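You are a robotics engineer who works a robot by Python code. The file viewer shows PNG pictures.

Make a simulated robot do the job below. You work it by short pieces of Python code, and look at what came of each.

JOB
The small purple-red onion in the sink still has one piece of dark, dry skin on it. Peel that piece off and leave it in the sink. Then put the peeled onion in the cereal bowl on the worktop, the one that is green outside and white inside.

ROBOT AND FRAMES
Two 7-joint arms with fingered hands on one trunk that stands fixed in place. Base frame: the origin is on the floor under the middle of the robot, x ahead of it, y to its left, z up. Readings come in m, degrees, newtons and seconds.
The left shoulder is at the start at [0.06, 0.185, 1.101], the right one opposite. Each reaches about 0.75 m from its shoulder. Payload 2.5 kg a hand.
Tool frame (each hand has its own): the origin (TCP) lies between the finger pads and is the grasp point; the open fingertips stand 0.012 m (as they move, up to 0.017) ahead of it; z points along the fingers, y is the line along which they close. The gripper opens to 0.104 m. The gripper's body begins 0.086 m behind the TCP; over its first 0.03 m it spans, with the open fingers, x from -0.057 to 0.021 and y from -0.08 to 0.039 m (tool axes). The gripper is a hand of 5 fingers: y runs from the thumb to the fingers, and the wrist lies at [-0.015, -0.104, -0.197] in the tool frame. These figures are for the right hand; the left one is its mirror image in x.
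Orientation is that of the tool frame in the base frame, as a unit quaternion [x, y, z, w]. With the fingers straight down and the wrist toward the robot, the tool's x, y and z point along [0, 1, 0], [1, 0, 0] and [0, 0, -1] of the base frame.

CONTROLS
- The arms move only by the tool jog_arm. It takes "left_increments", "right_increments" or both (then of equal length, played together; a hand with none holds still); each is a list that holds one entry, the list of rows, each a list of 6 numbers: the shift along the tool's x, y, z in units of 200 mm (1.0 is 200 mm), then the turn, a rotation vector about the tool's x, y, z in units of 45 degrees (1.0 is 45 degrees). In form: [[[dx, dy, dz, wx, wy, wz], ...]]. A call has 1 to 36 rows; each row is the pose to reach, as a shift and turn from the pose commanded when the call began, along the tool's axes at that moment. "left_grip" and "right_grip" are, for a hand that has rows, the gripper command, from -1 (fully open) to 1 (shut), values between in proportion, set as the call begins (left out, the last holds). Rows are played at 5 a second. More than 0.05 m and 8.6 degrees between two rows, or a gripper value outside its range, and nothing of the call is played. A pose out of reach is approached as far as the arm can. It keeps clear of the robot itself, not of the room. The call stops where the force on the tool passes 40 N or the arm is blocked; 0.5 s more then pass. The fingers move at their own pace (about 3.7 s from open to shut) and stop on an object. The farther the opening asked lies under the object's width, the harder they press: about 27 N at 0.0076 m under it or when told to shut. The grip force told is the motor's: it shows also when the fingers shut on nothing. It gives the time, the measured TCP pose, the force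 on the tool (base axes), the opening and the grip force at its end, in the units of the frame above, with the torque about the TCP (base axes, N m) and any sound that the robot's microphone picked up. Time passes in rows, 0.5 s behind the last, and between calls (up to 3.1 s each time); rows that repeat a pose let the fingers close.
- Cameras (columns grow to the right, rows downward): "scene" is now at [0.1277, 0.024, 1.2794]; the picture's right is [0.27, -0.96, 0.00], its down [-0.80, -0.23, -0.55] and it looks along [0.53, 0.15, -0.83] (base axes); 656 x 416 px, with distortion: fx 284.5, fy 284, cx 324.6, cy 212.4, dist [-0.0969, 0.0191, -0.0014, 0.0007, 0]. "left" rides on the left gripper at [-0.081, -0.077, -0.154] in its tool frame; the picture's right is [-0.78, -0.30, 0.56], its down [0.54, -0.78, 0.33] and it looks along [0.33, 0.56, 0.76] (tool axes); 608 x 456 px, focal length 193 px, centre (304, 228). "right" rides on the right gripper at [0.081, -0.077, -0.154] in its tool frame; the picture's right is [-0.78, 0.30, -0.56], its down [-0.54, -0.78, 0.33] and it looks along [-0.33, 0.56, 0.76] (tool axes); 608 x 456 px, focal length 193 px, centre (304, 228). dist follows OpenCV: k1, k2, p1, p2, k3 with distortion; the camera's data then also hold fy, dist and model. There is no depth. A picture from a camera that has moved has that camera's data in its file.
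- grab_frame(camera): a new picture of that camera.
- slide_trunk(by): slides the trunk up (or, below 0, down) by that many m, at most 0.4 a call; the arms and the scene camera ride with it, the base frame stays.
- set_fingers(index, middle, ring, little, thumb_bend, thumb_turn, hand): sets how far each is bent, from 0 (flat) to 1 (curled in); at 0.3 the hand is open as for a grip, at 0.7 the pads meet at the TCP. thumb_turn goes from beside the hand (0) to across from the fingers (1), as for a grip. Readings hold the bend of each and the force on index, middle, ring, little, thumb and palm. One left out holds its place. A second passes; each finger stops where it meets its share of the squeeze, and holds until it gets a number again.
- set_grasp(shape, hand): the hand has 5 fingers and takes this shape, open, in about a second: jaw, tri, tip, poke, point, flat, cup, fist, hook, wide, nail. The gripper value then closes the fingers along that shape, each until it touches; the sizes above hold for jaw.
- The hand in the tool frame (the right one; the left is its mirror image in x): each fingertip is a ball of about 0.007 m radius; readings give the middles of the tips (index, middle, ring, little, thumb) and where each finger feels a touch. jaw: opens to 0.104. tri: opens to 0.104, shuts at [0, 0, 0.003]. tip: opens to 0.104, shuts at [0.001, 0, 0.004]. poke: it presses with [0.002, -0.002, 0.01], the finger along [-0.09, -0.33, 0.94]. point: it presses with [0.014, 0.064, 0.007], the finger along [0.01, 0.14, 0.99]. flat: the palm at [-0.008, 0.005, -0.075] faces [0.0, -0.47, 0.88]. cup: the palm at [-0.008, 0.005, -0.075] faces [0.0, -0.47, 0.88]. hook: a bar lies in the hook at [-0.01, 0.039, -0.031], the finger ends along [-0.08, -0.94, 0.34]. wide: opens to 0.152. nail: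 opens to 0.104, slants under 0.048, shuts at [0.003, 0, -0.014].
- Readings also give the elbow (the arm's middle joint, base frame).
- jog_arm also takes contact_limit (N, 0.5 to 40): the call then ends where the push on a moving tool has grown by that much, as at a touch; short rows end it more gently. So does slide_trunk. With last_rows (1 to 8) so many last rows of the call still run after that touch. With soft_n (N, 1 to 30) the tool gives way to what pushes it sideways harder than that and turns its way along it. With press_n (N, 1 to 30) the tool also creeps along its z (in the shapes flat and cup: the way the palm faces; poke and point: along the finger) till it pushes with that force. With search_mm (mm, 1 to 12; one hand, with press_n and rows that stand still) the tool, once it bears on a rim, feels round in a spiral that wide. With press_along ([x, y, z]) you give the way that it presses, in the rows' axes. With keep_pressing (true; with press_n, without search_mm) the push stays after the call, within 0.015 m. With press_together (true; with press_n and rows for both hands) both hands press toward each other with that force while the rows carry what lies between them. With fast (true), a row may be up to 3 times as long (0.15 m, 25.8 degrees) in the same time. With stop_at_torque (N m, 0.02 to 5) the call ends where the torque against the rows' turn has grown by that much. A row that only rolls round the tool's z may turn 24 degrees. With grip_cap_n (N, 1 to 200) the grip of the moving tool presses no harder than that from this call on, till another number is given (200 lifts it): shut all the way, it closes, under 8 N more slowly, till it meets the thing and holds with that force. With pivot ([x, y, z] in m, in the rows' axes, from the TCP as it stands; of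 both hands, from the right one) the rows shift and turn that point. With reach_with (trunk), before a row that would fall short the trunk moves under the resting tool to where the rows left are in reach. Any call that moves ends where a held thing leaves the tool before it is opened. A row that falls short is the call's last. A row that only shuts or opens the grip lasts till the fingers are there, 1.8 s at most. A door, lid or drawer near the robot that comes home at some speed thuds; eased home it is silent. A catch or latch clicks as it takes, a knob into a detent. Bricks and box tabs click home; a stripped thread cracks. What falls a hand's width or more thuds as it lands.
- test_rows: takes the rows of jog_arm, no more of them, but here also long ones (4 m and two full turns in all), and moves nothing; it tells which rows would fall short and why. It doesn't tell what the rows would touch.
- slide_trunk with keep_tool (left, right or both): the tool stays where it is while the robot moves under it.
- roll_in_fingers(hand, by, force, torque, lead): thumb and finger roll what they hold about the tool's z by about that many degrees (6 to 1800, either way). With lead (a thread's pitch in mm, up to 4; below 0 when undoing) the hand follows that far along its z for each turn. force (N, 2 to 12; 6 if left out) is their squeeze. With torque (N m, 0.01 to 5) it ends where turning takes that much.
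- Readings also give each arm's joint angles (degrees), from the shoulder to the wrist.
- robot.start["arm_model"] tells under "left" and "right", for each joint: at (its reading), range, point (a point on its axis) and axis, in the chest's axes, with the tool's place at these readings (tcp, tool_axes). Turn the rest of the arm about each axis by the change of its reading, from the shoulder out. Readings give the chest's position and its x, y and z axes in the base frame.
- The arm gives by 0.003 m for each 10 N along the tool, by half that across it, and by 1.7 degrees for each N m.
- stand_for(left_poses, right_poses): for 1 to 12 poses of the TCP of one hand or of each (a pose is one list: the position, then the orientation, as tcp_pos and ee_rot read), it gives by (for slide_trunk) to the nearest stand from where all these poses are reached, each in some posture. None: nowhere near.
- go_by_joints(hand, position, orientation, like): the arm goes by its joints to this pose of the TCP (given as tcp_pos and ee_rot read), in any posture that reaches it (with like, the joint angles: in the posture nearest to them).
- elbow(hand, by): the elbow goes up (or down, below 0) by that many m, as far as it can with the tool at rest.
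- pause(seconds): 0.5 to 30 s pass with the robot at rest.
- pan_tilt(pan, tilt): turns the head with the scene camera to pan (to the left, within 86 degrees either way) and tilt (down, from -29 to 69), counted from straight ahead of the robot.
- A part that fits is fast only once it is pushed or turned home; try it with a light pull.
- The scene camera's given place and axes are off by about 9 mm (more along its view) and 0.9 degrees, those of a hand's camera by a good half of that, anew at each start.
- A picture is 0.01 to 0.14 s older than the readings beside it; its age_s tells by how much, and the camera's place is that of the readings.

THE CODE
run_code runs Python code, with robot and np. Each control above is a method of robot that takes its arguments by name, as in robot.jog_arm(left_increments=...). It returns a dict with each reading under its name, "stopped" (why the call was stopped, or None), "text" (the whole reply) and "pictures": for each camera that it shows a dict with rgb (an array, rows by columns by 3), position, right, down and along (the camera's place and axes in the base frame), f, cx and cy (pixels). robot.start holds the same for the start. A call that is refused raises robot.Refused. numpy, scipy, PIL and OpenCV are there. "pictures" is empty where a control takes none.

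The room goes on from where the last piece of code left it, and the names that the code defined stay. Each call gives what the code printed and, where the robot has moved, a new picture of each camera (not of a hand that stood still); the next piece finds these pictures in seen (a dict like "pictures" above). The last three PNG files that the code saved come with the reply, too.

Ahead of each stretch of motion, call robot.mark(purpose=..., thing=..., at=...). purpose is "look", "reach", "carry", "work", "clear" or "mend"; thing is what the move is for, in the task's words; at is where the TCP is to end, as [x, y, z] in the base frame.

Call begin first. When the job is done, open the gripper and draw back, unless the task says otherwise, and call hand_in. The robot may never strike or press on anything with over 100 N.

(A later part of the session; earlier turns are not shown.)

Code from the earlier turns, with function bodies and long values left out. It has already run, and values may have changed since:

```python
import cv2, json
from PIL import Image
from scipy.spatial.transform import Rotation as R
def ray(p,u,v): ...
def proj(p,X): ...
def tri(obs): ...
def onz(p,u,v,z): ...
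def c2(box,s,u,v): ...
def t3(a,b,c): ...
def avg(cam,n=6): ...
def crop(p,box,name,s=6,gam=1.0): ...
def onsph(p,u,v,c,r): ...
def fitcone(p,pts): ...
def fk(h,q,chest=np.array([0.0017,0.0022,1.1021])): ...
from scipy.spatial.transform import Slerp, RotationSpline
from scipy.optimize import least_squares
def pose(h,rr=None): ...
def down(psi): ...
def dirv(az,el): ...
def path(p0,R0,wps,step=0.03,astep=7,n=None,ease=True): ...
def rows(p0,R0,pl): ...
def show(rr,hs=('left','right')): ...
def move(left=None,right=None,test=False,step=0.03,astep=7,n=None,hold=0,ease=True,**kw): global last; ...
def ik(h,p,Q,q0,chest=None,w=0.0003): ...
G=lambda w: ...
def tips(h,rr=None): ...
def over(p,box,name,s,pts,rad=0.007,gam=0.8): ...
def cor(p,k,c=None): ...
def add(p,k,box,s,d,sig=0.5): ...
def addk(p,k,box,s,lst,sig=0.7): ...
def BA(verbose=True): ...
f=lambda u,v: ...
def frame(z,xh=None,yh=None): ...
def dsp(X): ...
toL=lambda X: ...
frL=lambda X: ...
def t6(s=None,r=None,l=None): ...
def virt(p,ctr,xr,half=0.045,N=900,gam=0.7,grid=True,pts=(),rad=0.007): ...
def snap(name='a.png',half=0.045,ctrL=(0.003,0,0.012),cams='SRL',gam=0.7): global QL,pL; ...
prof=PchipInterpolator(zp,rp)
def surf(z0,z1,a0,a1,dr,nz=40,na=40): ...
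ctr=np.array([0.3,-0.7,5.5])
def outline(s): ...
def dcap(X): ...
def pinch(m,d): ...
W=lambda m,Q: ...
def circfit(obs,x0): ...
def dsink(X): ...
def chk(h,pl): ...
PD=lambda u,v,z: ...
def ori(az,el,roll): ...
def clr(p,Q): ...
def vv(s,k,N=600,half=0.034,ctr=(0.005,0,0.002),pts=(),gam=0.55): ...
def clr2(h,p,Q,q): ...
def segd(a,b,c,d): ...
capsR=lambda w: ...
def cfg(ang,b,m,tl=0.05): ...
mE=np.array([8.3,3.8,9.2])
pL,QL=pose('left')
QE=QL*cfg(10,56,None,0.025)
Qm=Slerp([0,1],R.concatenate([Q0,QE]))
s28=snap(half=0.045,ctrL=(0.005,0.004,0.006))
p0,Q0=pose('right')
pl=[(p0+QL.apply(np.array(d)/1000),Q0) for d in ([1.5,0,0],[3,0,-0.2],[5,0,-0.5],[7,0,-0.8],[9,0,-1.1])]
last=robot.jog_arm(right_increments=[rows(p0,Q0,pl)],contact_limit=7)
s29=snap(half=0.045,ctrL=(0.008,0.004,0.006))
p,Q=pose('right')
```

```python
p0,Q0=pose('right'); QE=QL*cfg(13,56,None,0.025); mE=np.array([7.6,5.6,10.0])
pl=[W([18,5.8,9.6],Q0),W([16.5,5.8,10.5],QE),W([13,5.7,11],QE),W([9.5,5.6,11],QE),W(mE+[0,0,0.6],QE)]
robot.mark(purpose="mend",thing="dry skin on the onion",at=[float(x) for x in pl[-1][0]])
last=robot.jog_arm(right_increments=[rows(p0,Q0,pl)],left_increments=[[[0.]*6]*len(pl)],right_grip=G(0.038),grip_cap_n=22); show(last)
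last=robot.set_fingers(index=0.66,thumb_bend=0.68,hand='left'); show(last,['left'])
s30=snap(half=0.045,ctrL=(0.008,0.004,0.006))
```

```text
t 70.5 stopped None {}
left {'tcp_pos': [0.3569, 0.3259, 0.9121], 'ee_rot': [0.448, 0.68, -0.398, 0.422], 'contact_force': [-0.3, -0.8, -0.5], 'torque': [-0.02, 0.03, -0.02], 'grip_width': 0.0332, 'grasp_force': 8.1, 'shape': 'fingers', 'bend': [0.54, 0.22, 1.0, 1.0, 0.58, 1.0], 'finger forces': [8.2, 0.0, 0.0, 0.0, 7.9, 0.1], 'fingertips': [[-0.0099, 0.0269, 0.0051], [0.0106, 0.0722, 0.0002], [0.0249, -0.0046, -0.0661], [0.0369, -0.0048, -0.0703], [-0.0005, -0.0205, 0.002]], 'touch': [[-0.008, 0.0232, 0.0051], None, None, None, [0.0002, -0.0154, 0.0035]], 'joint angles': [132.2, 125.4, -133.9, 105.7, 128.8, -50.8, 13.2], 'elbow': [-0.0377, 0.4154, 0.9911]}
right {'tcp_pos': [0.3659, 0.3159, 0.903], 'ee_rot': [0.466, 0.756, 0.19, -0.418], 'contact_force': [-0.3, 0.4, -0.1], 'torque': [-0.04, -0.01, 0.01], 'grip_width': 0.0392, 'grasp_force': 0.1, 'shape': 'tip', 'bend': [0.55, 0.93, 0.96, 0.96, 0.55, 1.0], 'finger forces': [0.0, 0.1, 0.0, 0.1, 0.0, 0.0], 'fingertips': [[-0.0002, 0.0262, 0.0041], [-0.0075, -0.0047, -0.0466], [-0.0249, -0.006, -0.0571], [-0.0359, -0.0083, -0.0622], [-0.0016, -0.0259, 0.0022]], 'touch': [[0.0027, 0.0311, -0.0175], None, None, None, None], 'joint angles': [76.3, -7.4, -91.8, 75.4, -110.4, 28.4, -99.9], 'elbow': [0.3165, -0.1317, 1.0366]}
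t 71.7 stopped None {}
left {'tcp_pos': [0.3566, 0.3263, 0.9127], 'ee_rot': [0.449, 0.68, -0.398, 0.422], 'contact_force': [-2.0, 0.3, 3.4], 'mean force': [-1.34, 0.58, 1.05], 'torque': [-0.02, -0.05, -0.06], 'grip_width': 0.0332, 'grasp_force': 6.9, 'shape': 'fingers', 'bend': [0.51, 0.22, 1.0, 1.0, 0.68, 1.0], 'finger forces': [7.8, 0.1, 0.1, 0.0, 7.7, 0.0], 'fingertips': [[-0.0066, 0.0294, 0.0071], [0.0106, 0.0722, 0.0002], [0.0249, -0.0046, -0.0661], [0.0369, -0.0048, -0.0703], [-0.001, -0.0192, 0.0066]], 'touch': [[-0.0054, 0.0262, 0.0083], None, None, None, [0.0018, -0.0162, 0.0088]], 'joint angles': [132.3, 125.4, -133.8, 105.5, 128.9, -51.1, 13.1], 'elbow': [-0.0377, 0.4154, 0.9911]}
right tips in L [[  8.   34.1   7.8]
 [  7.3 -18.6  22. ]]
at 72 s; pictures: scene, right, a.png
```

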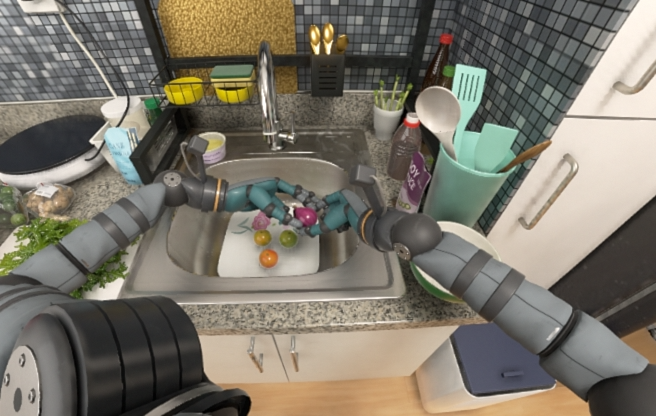

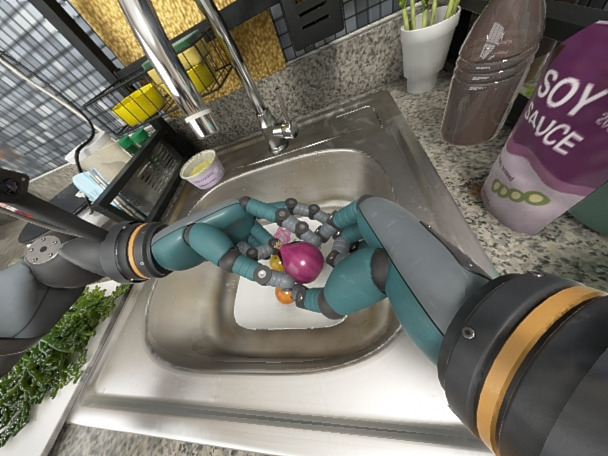

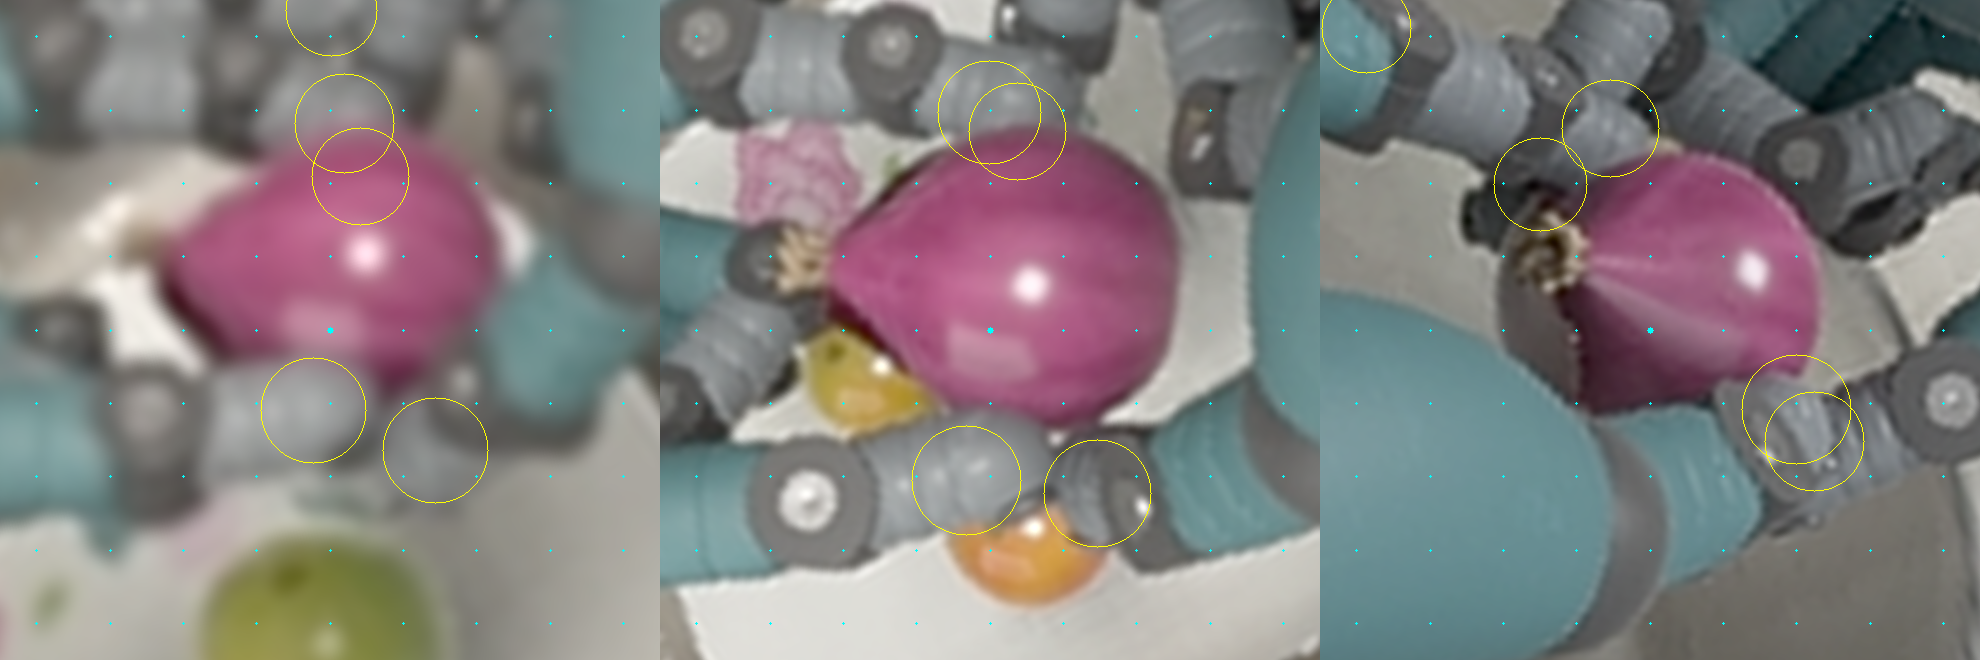

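```python
show(last,['right']); p,Q=pose('right')
print([ (toL(p+Q.apply(t))*1000).round(1) for t in last.get('right_touch',[]) if t])
Image.fromarray(np.vstack([np.hstack([vv(s,k,ctr=(0.005,0.005,0.005),gam=0.4) for k in 'SRL']) for s in (s28,s29,s30)])).save('a.png')
```

```text
t 71.7 stopped None {}
right {'tcp_pos': [0.3665, 0.3146, 0.9021], 'ee_rot': [0.465, 0.757, 0.188, -0.418], 'contact_force': [2.0, -1.4, -3.1], 'mean force': [1.23, -0.65, -1.49], 'torque': [-0.01, 0.03, 0.07], 'grip_width': 0.0384, 'grasp_force': 0.0, 'shape': 'tip', 'bend': [0.54, 0.93, 0.95, 0.96, 0.56, 1.0], 'finger forces': [0.0, 0.0, 0.0, 0.0, 0.0, 0.0], 'fingertips': [[0.0001, 0.0277, 0.0037], [-0.0075, -0.0047, -0.0466], [-0.0252, -0.0069, -0.0564], [-0.0359, -0.0083, -0.0622], [-0.0014, -0.0269, 0.0035]], 'touch': [[0.004, 0.0281, -0.007], None, None, None, [0.0052, -0.0285, 0.0046]], 'joint angles': [76.3, -7.4, -91.8, 75.3, -110.0, 28.4, -100.3], 'elbow': [0.3165, -0.1317, 1.0366]}
[array([-3.1, 35.4, 10.2]), array([  4.5, -21.5,  16.4])]
at 72 s; pictures: a.png
```

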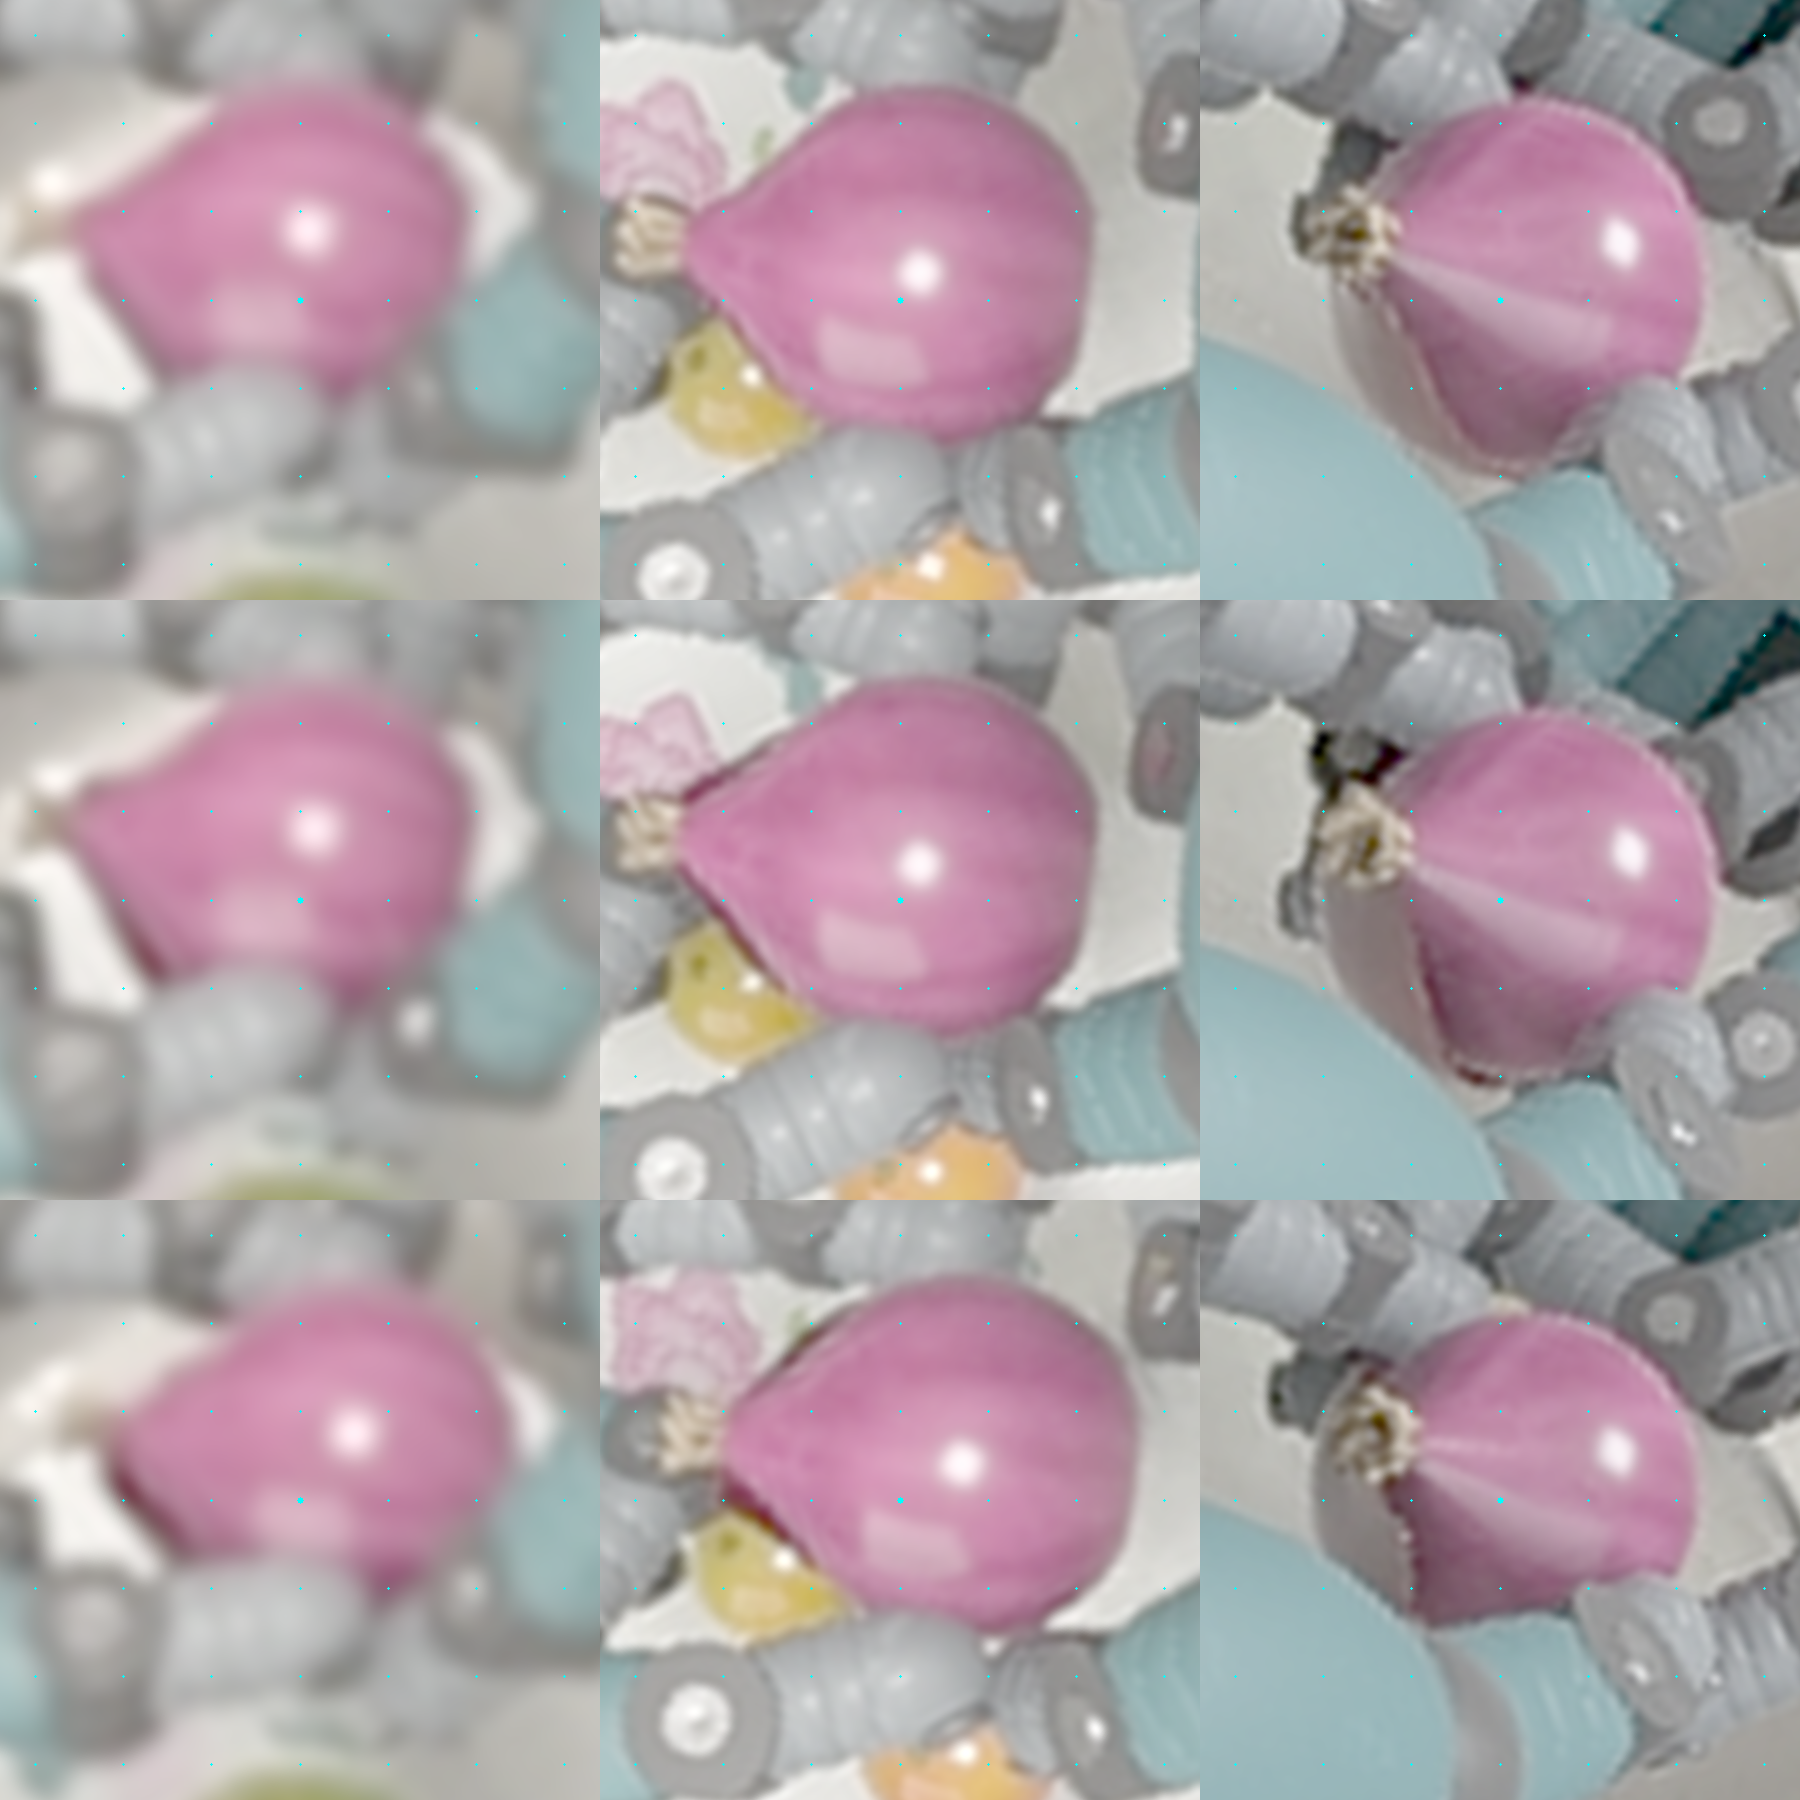

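```python
pL=np.array([0.3569,0.3259,0.9121]); p0=np.array([0.3659,0.3159,0.903]); Q0=R.from_quat([0.466,0.756,0.19,-0.418])
QE=QL*cfg(11,56,None,0.02); mE=np.array([11.3,6.2,11.8])
pl=[W(mE,QE)]*3
robot.mark(purpose="work",thing="dry skin on the onion",at=[float(x) for x in W(mE+[20,0,0],QE)[0]])
last=robot.jog_arm(right_increments=[rows(p0,Q0,pl)],right_grip=1,grip_cap_n=7); show(last)
def snap2():
    s=snap(half=0.04,ctrL=(0.008,0.005,0.006),gam=0.5); p,Q=pose('right')
    print('touch',[ (toL(p+Q.apply(t))*1000).round(1) for t in last.get('right_touch',[]) if t]); return s
s31=snap2()
```

```text
t 72.8 stopped None {}
left {'tcp_pos': [0.3577, 0.3251, 0.9124], 'ee_rot': [0.449, 0.68, -0.398, 0.421], 'contact_force': [-2.2, 1.8, 1.8], 'mean force': [-3.08, 1.08, 0.76], 'torque': [0.02, -0.05, 0.01], 'grip_width': 0.0323, 'grasp_force': 10.4, 'shape': 'fingers', 'bend': [0.52, 0.22, 1.0, 1.0, 0.69, 1.0], 'finger forces': [14.2, 0.0, 0.0, 0.1, 6.5, 0.0], 'fingertips': [[-0.0056, 0.0281, 0.0078], [0.0106, 0.0722, 0.0002], [0.0249, -0.0046, -0.0661], [0.0369, -0.0048, -0.0703], [0.0014, -0.019, 0.006]], 'touch': [[-0.0045, 0.0267, 0.0083], None, None, None, [0.0021, -0.0142, 0.0066]], 'joint angles': [132.2, 125.4, -133.8, 105.6, 128.8, -51.1, 13.1], 'elbow': [-0.0377, 0.4154, 0.9911]}
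right {'tcp_pos': [0.365, 0.318, 0.8985], 'ee_rot': [0.485, 0.745, 0.193, -0.415], 'contact_force': [2.2, -0.5, 0.3], 'mean force': [3.33, -0.72, -0.96], 'torque': [-0.01, 0.06, -0.03], 'grip_width': 0.0281, 'grasp_force': 6.6, 'shape': 'tip', 'bend': [0.58, 0.94, 0.96, 0.97, 0.58, 1.0], 'finger forces': [3.1, 0.0, 0.1, 0.0, 5.5, 0.0], 'fingertips': [[0.0, 0.0223, 0.0038], [-0.0075, -0.0034, -0.0493], [-0.0249, -0.0072, -0.057], [-0.0365, -0.0085, -0.0635], [-0.0008, -0.0247, 0.0026]], 'touch': [[0.0039, 0.0255, -0.012], None, None, None, [0.0003, -0.0193, 0.0019]], 'joint angles': [75.6, -7.7, -91.8, 76.6, -117.1, 29.8, -92.4], 'elbow': [0.3161, -0.1279, 1.0336]}
right tips in L [[ 12.8  28.6   6.4]
 [ 11.4 -17.2  16.6]]
touch [array([-2.5, 33.1, 11. ]), array([ 10.3, -12. ,  15.1])]
at 73 s; pictures: scene, right, a.png
```

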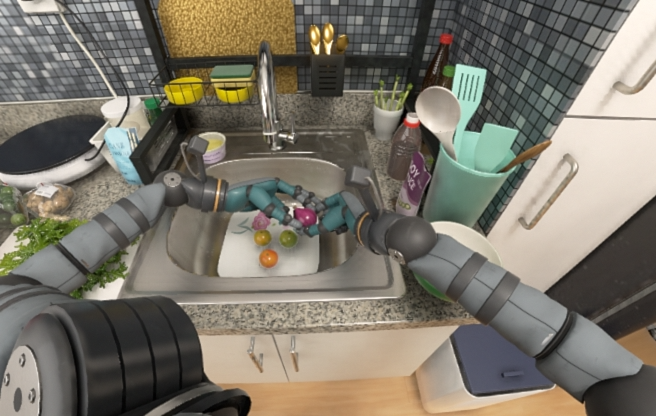

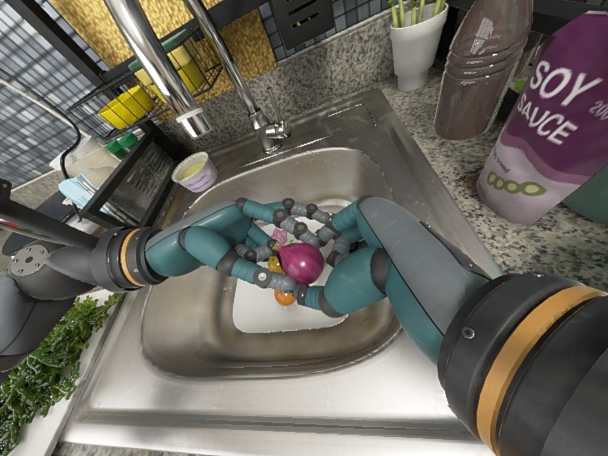

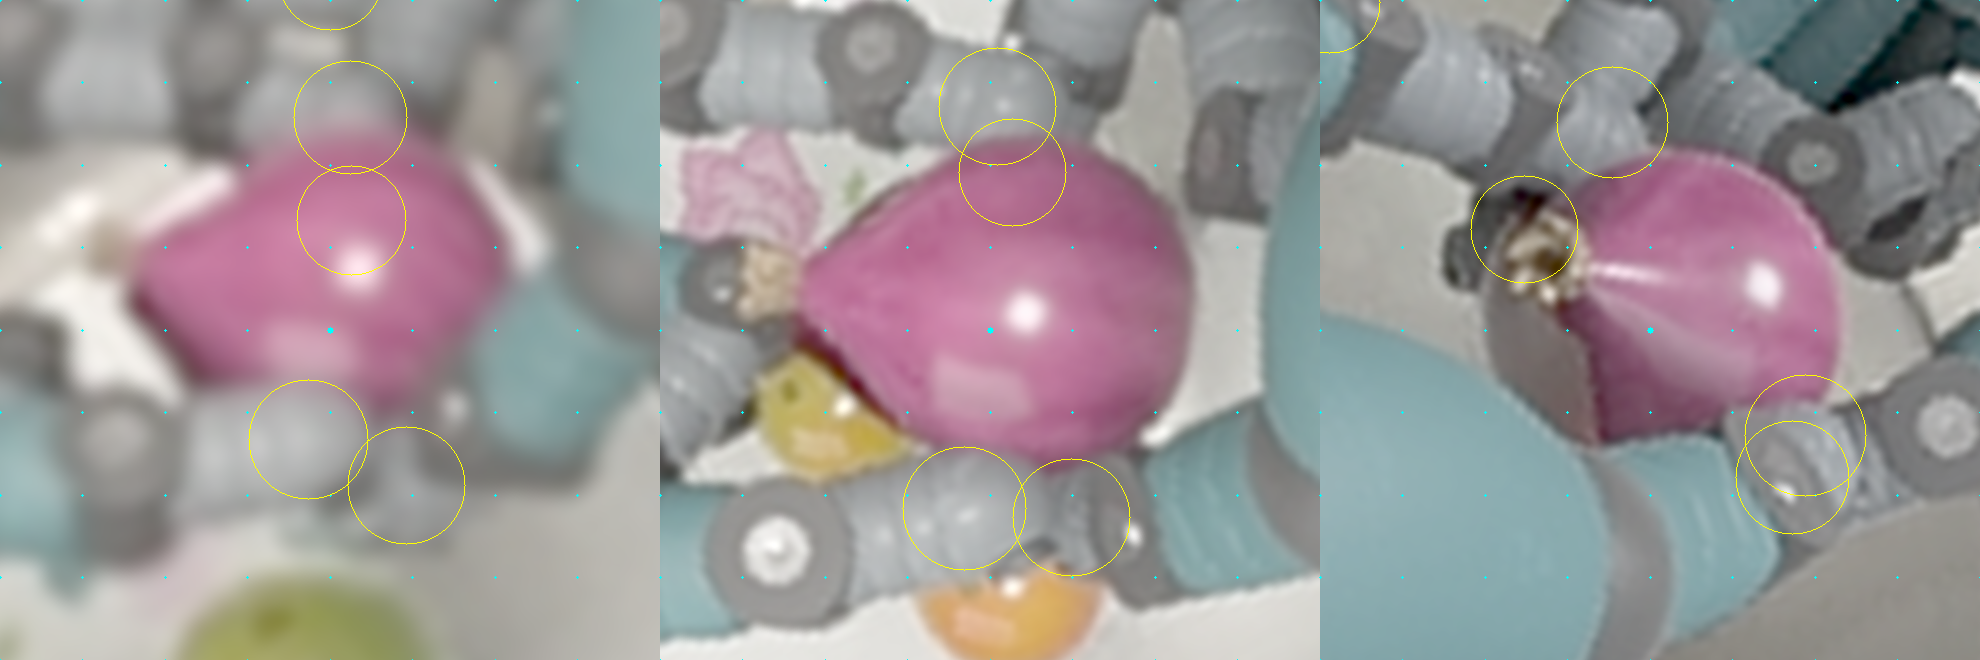

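```python
p0,Q0=pose('right')
pl=[(p0+QL.apply(np.array(d)/1000),Q0) for d in ([1.2,0.3,0],[2.4,0.5,-0.1],[3.6,0.6,-0.2],[4.8,0.6,-0.4],[6,0.6,-0.6])]
last=robot.jog_arm(right_increments=[rows(p0,Q0,pl)],contact_limit=8); show(last)
s32=snap2()
```

```text
t 74.3 stopped None {}
left {'tcp_pos': [0.358, 0.3256, 0.9123], 'ee_rot': [0.447, 0.681, -0.398, 0.422], 'contact_force': [-1.7, 1.8, 1.1], 'torque': [0.05, 0.01, 0.05], 'grip_width': 0.0323, 'grasp_force': 8.2, 'shape': 'fingers', 'bend': [0.52, 0.22, 1.0, 1.0, 0.68, 1.0], 'finger forces': [9.9, 0.1, 0.0, 0.0, 6.1, 0.0], 'fingertips': [[-0.0056, 0.0281, 0.0078], [0.0106, 0.0722, 0.0002], [0.0249, -0.0046, -0.0661], [0.0369, -0.0048, -0.0703], [0.0014, -0.019, 0.006]], 'touch': [[-0.0038, 0.0256, 0.009], None, None, None, [0.0011, -0.0136, 0.0064]], 'joint angles': [132.2, 125.4, -133.8, 105.6, 128.7, -50.9, 13.2], 'elbow': [-0.0377, 0.4154, 0.9911]}
right {'tcp_pos': [0.3626, 0.3206, 0.8928], 'ee_rot': [0.486, 0.745, 0.192, -0.416], 'contact_force': [1.7, -2.0, -0.9], 'torque': [-0.03, 0.0, -0.02], 'grip_width': 0.0273, 'grasp_force': 6.4, 'shape': 'tip', 'bend': [0.61, 1.0, 1.0, 1.0, 0.59, 1.0], 'finger forces': [3.4, 0.0, 0.0, 0.0, 4.6, 0.1], 'fingertips': [[0.0001, 0.0181, 0.003], [-0.0083, -0.0019, -0.0589], [-0.0265, -0.0051, -0.0656], [-0.0367, -0.0052, -0.0708], [-0.0004, -0.0208, 0.0024]], 'touch': [[0.0022, 0.0152, 0.0001], None, None, None, [0.0002, -0.0181, -0.0021]], 'joint angles': [74.8, -8.4, -92.1, 75.7, -117.8, 29.5, -92.1], 'elbow': [0.3144, -0.1251, 1.0293]}
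right tips in L [[ 18.4  23.6   6.9]
 [ 17.5 -14.5  14.9]]
touch [array([14.8, 20.7,  7.3]), array([ 13.5, -11.4,  16.3])]
at 74 s; pictures: scene, right, a.png
```

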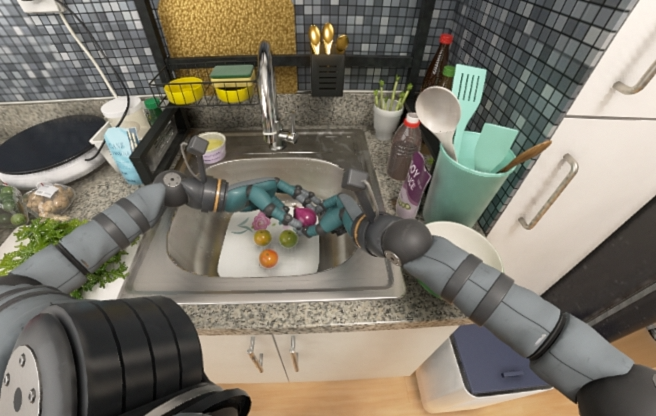

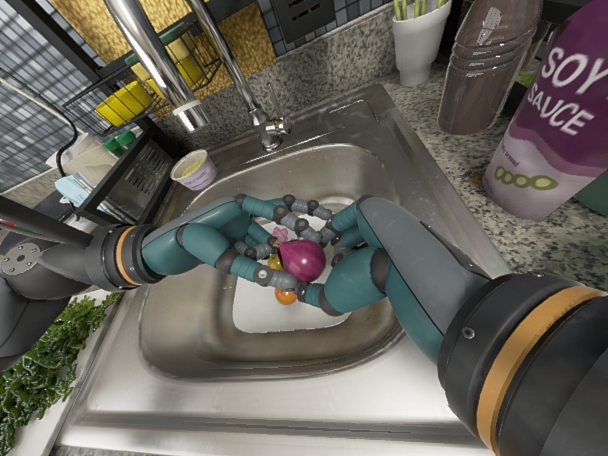

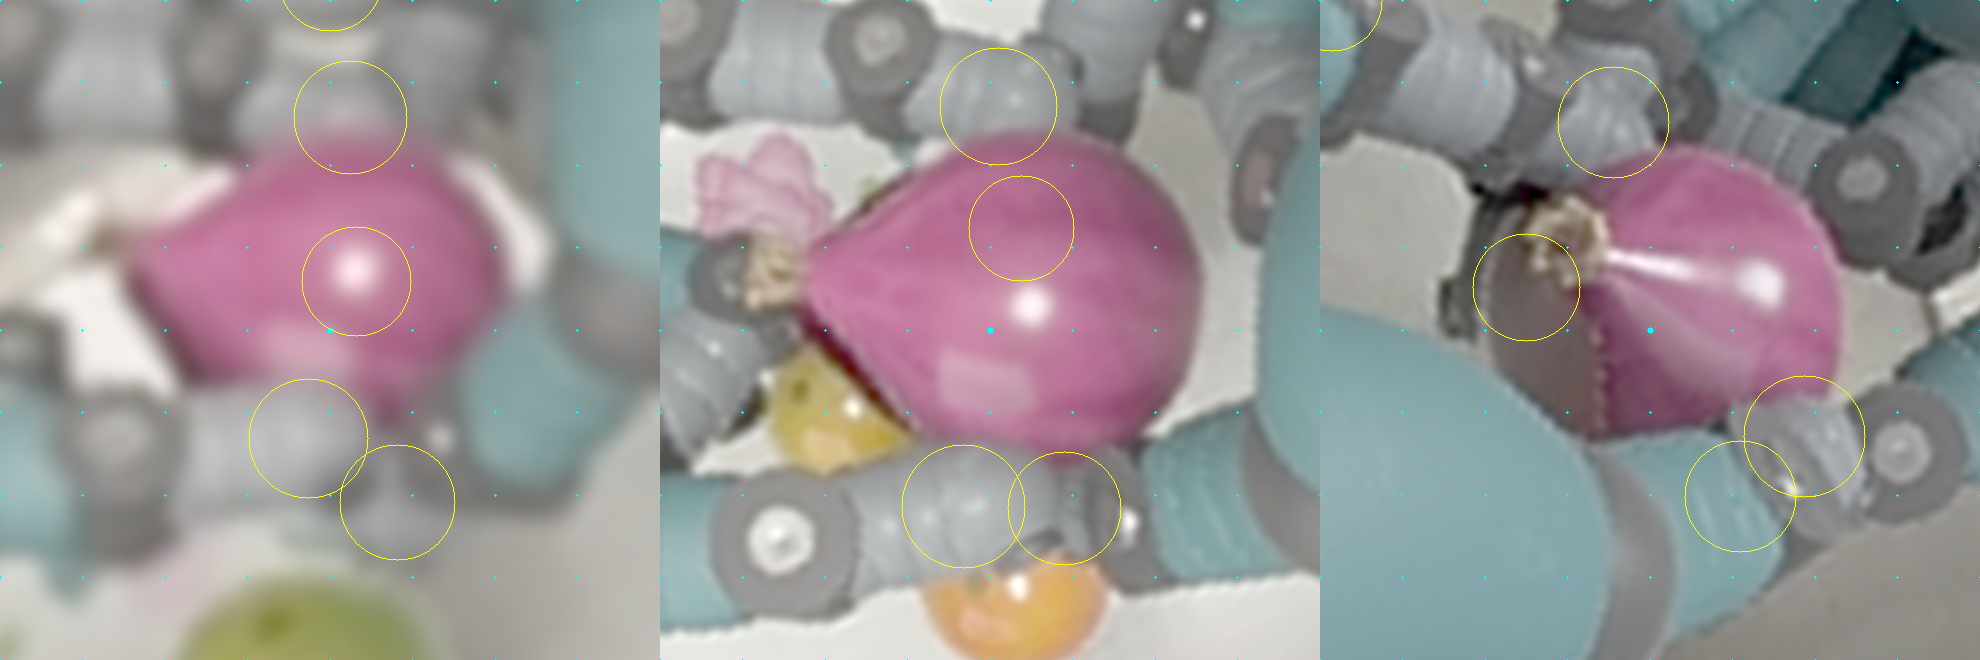

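```python
for k in 'SRL': s32[k]=avg(dict(S='scene',R='right',L='left')[k],10)
def vg(s,k,ctr=(0.005,0.005,0.005),half=0.034,N=1020,gam=0.45):
    im=vv(s,k,N=N,half=half,ctr=ctr,gam=gam); return im
for k,nm in zip('SRL','abc'): Image.fromarray(vg(s32,k)).save(nm+'.png')
```

```text
at 74 s; pictures: a.png, b.png, c.png
```

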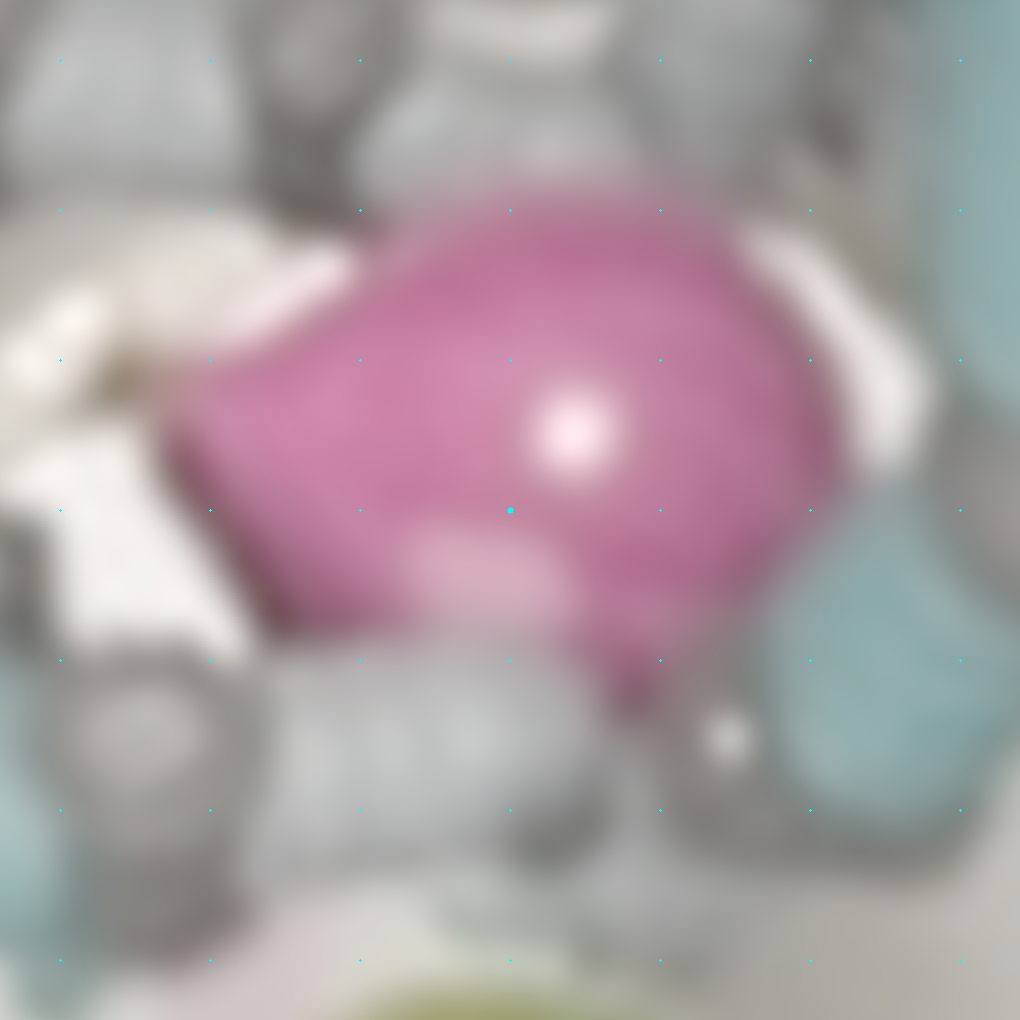

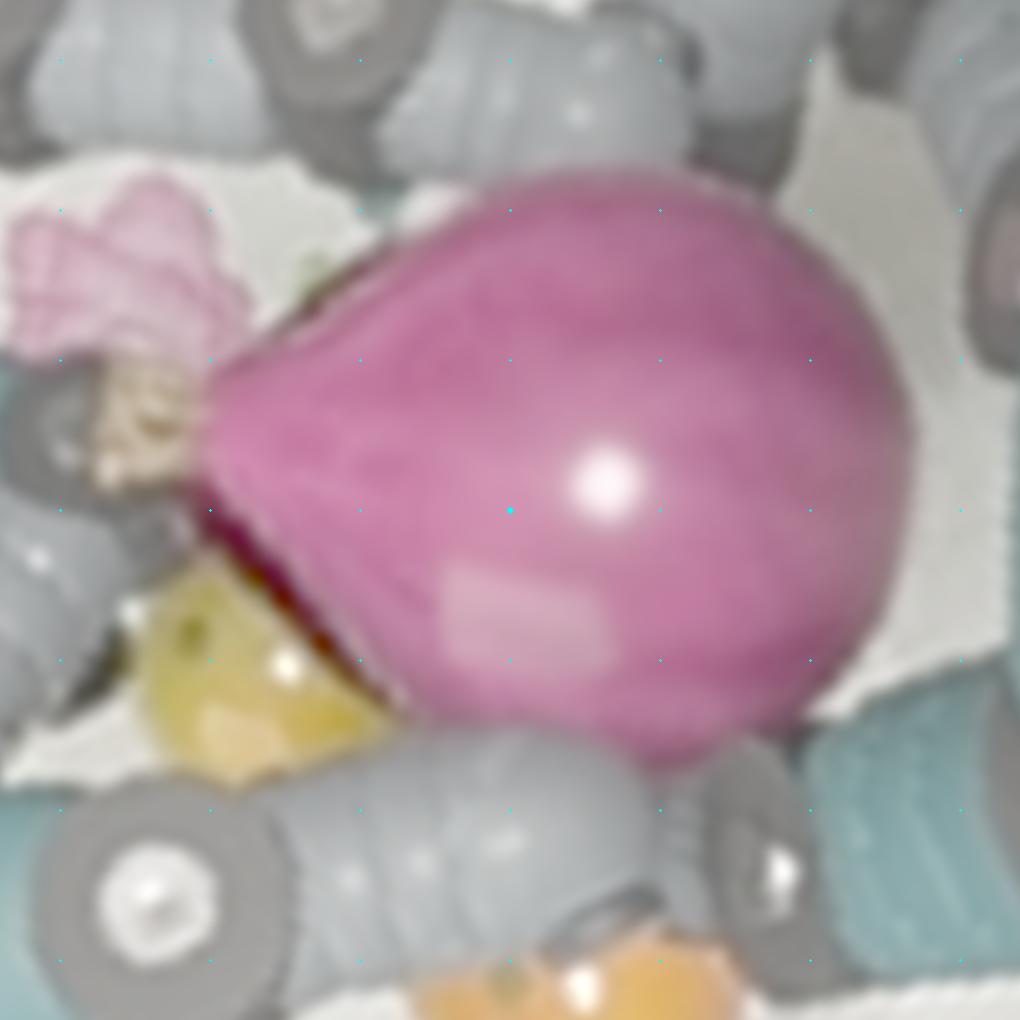

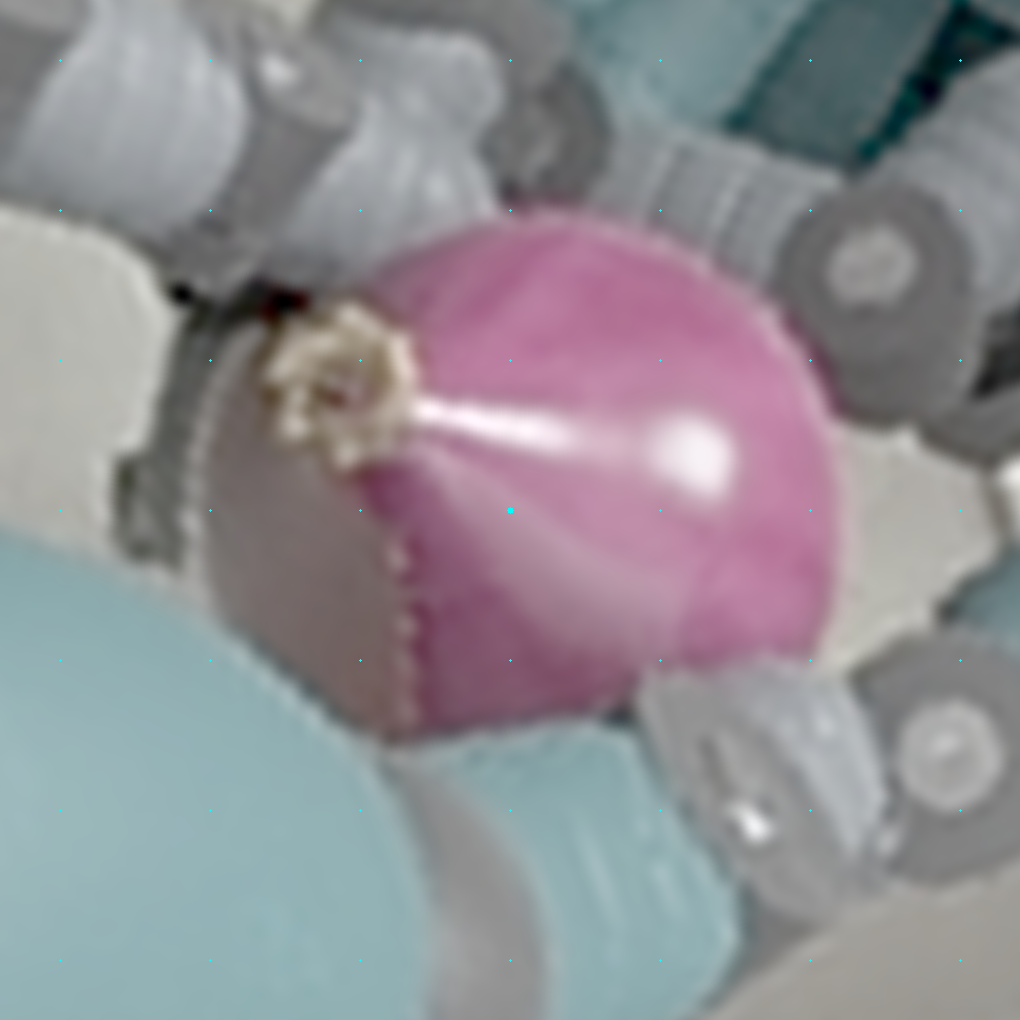

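```python
def vproj(s,k,XL,ctr=(5,5,5),sc=15,N=1020):
    p,Q=pose('left',s['r']); C=Q.inv().apply(cor(s[k],k)['position']-p)*1000; ctr=np.array(ctr,float)
    n=ctr-C; D=np.linalg.norm(n); n/=D; a=np.array([0,0,1.])-n*n[2]; a/=np.linalg.norm(a); b=np.cross(n,a)
    e=XL-C; kk=D/(e@n); return np.stack([N/2+kk*(e@a)*sc,N/2+kk*(e@b)*sc],-1),(C,n,a,b,D)
def vray(s,k,uv,ctr=(5,5,5),sc=15,N=1020):
    _,(C,n,a,b,D)=vproj(s,k,np.zeros((1,3)),ctr,sc,N); uv=np.array(uv,float); d=n*D+(uv[:,:1]-N/2)/sc*a+(uv[:,1:]-N/2)/sc*b
    return C,d/np.linalg.norm(d,axis=1,keepdims=True),D
zz=np.linspace(-21.5,23.2,200); PR=np.vstack([np.c_[zz,prof(zz)],np.c_[np.full(30,23.2),np.linspace(8.5,0,30)]])
from scipy.spatial import cKDTree
KT=cKDTree(PR)
def sdf(X):
    rr=np.hypot(X[...,0],X[...,1]); z=X[...,2]+5.5; d=KT.query(np.stack([z,rr],-1))[0]
    return np.where((z>-21.5)&(z<23.2)&(rr<prof(np.clip(z,-21.5,23.2))),-d,d)
def silres(rays,c_,Rm,dr=0):
    C,d,D=rays; t=np.linspace(D-30,D+30,120); X=C+d[:,None]*t[None,:,None]
    return sdf(Rm.inv().apply((X-c_).reshape(-1,3)).reshape(X.shape)).min(1)-dr
SIL=dict(S=[(260,345),(350,285),(450,215),(560,180),(700,215),(790,310),(845,420),(800,540)],R=[(230,385),(330,325),(420,250),(520,185),(620,170),(760,212),(860,310),(913,430),(895,600),(800,720),(660,770),(400,690),(300,580),(225,490)],L=[(420,255),(560,212),(700,258),(800,365),(840,510),(820,640)])
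OFF=dict(S=(5,-8),R=(33,-25),L=(-15,22))
def fb(x):
    Rm=R.from_rotvec([x[3],x[4],0]); o=x[5:].reshape(3,2); res=[(o.ravel())*0.05]
    for i,k in enumerate('SRL'):
        res.append(silres(vray(s32,k,np.array(SIL[k])-OFF[k]-o[i]),x[:3],Rm))
        tf=vproj(s32,k,(x[:3]+Rm.apply([0,0,-30.5]))[None])[0][0]+OFF[k]+o[i]
        res.append((tf-dict(S=(120,378),R=(150,420),L=(340,388))[k])/15)
    return np.concatenate(res)
sb=least_squares(fb,np.r_[1,5,8,0,0.25,np.zeros(6)],diff_step=None,x_scale=[1,1,1,.05,.05]+[10]*6,jac='3-point'); xb=sb.x
print(xb[:3],np.degrees(xb[3:5]),xb[5:],np.abs(sb.fun).max())
cb,Rb=xb[:3],R.from_rotvec([xb[3],xb[4],0]); OF={k:np.array(OFF[k])+xb[5+2*i:7+2*i] for i,k in enumerate('SRL')}
shl=surf(-19,19.3,-61.5,61.5,0.9,120,40)-ctr
def dline(P_,uv): return np.array([np.linalg.norm(P_-u,axis=1).min() for u in uv])/15
def fs(x):
    Rs=Rb*R.from_rotvec(x[3:]); cs=cb+Rb.apply(x[:3]); res=[x[:3]*0.05,x[3:]*0.7]
    em,ep=cs+Rs.apply(shl[:,0]),cs+Rs.apply(shl[:,-1])
    res.append(dline(vproj(s32,'L',em)[0]+OF['L'],[(360,490),(395,555),(405,630),(410,720)]))
    res.append(dline(vproj(s32,'L',ep)[0]+OF['L'],[(262,325)]))
    res.append(dline(vproj(s32,'R',em)[0]+OF['R'],[(195,535),(270,610),(370,705)]))
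    res.append((vproj(s32,'R',em)[0][0]+OF['R']-(185,510))/30)
    res.append(dline(vproj(s32,'R',ep)[0]+OF['R'],[(255,345),(320,290),(385,245)]))
    res.append(silres(vray(s32,'L',np.array([(230,360),(203,450),(205,560),(235,630)])-OF['L']),cs,Rs,0.9))
    res.append(silres(vray(s32,'S',np.array([(165,480),(210,560),(255,630)])-OF['S']),cs,Rs,0.9))
    return np.concatenate(res)
ss=least_squares(fs,[1,0,-1,0,0,0.1],x_scale=[1,1,1,.05,.05,.05],diff_step=None,jac='3-point'); xs=ss.x
print('shell rel',xs[:3],np.degrees(xs[3:]),ss.fun.round(1))
Rs=Rb*R.from_rotvec(xs[3:]); cs=cb+Rb.apply(xs[:3]); SH=(cs+Rs.apply(shl.reshape(-1,3))).reshape(shl.shape)
print('gap map (rows neck->base, cols -y..+y)'); print(sdf(Rb.inv().apply((SH[::17,::13]-cb).reshape(-1,3))).reshape(8,-1).round(1))
print(SH[::17,0].round(1),SH[::17,-1].round(1))
ims=[]
for k in 'SRL':
    im=vg(s32,k)
    for u in vproj(s32,k,outline(SH))[0]+OF[k]: cv2.circle(im,(int(u[0]),int(u[1])),2,(255,255,0),-1)
    ims.append(cv2.resize(im,(640,640),interpolation=cv2.INTER_AREA))
Image.fromarray(np.hstack(ims)).save('a.png')
```

```text
[3.6563 4.793  8.971 ] [ 0.9264 17.8132] [-13.5816   1.3689  15.7378   0.4046   0.6944  -2.2266] 2.200614786402214
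shell rel [ 0.4887  0.3396 -3.2702] [-2.664   3.8136 17.3593] [ 0.   0.  -0.2 -0.   0.   0.2  0.9  0.4  0.1  0.9  0.4  1.   0.9  0.7 -0.  -0.3  0.5  0.4  0.5  0.3 -0.  -0.3 -0.7 -1.5 -1.1 -1.2]
gap map (rows neck->base, cols -y..+y)
[[ 3.   2.4  2.   2.2]
 [ 2.9  2.8  2.7  2.7]
 [ 3.   3.3  3.4  3.3]
 [ 2.6  3.1  3.4  3.2]
 [ 1.6  2.   2.2  2. ]
 [ 0.8  1.3  1.5  1.3]
 [-0.2  0.4  0.6  0.4]
 [-1.3 -0.9 -0.8 -0.9]]
[[ -2.4   0.8 -18.3]
 [  3.   -2.5 -14.3]
 [  8.7  -6.  -10.5]
 [ 13.5  -8.7  -6.4]
 [ 16.3  -9.4  -1.6]
 [ 18.3  -9.1   3.5]
 [ 19.1  -7.8   9. ]
 [ 18.4  -4.8  15. ]] [[ -4.9   9.  -17.6]
 [ -2.1  14.2 -13.1]
 [  0.8  19.7  -8.5]
 [  3.4  24.   -3.9]
 [  5.6  25.5   1.1]
 [  7.6  25.7   6.2]
 [  9.3  24.3  11.5]
 [ 10.6  20.6  17. ]]
at 74 s; pictures: a.png
```

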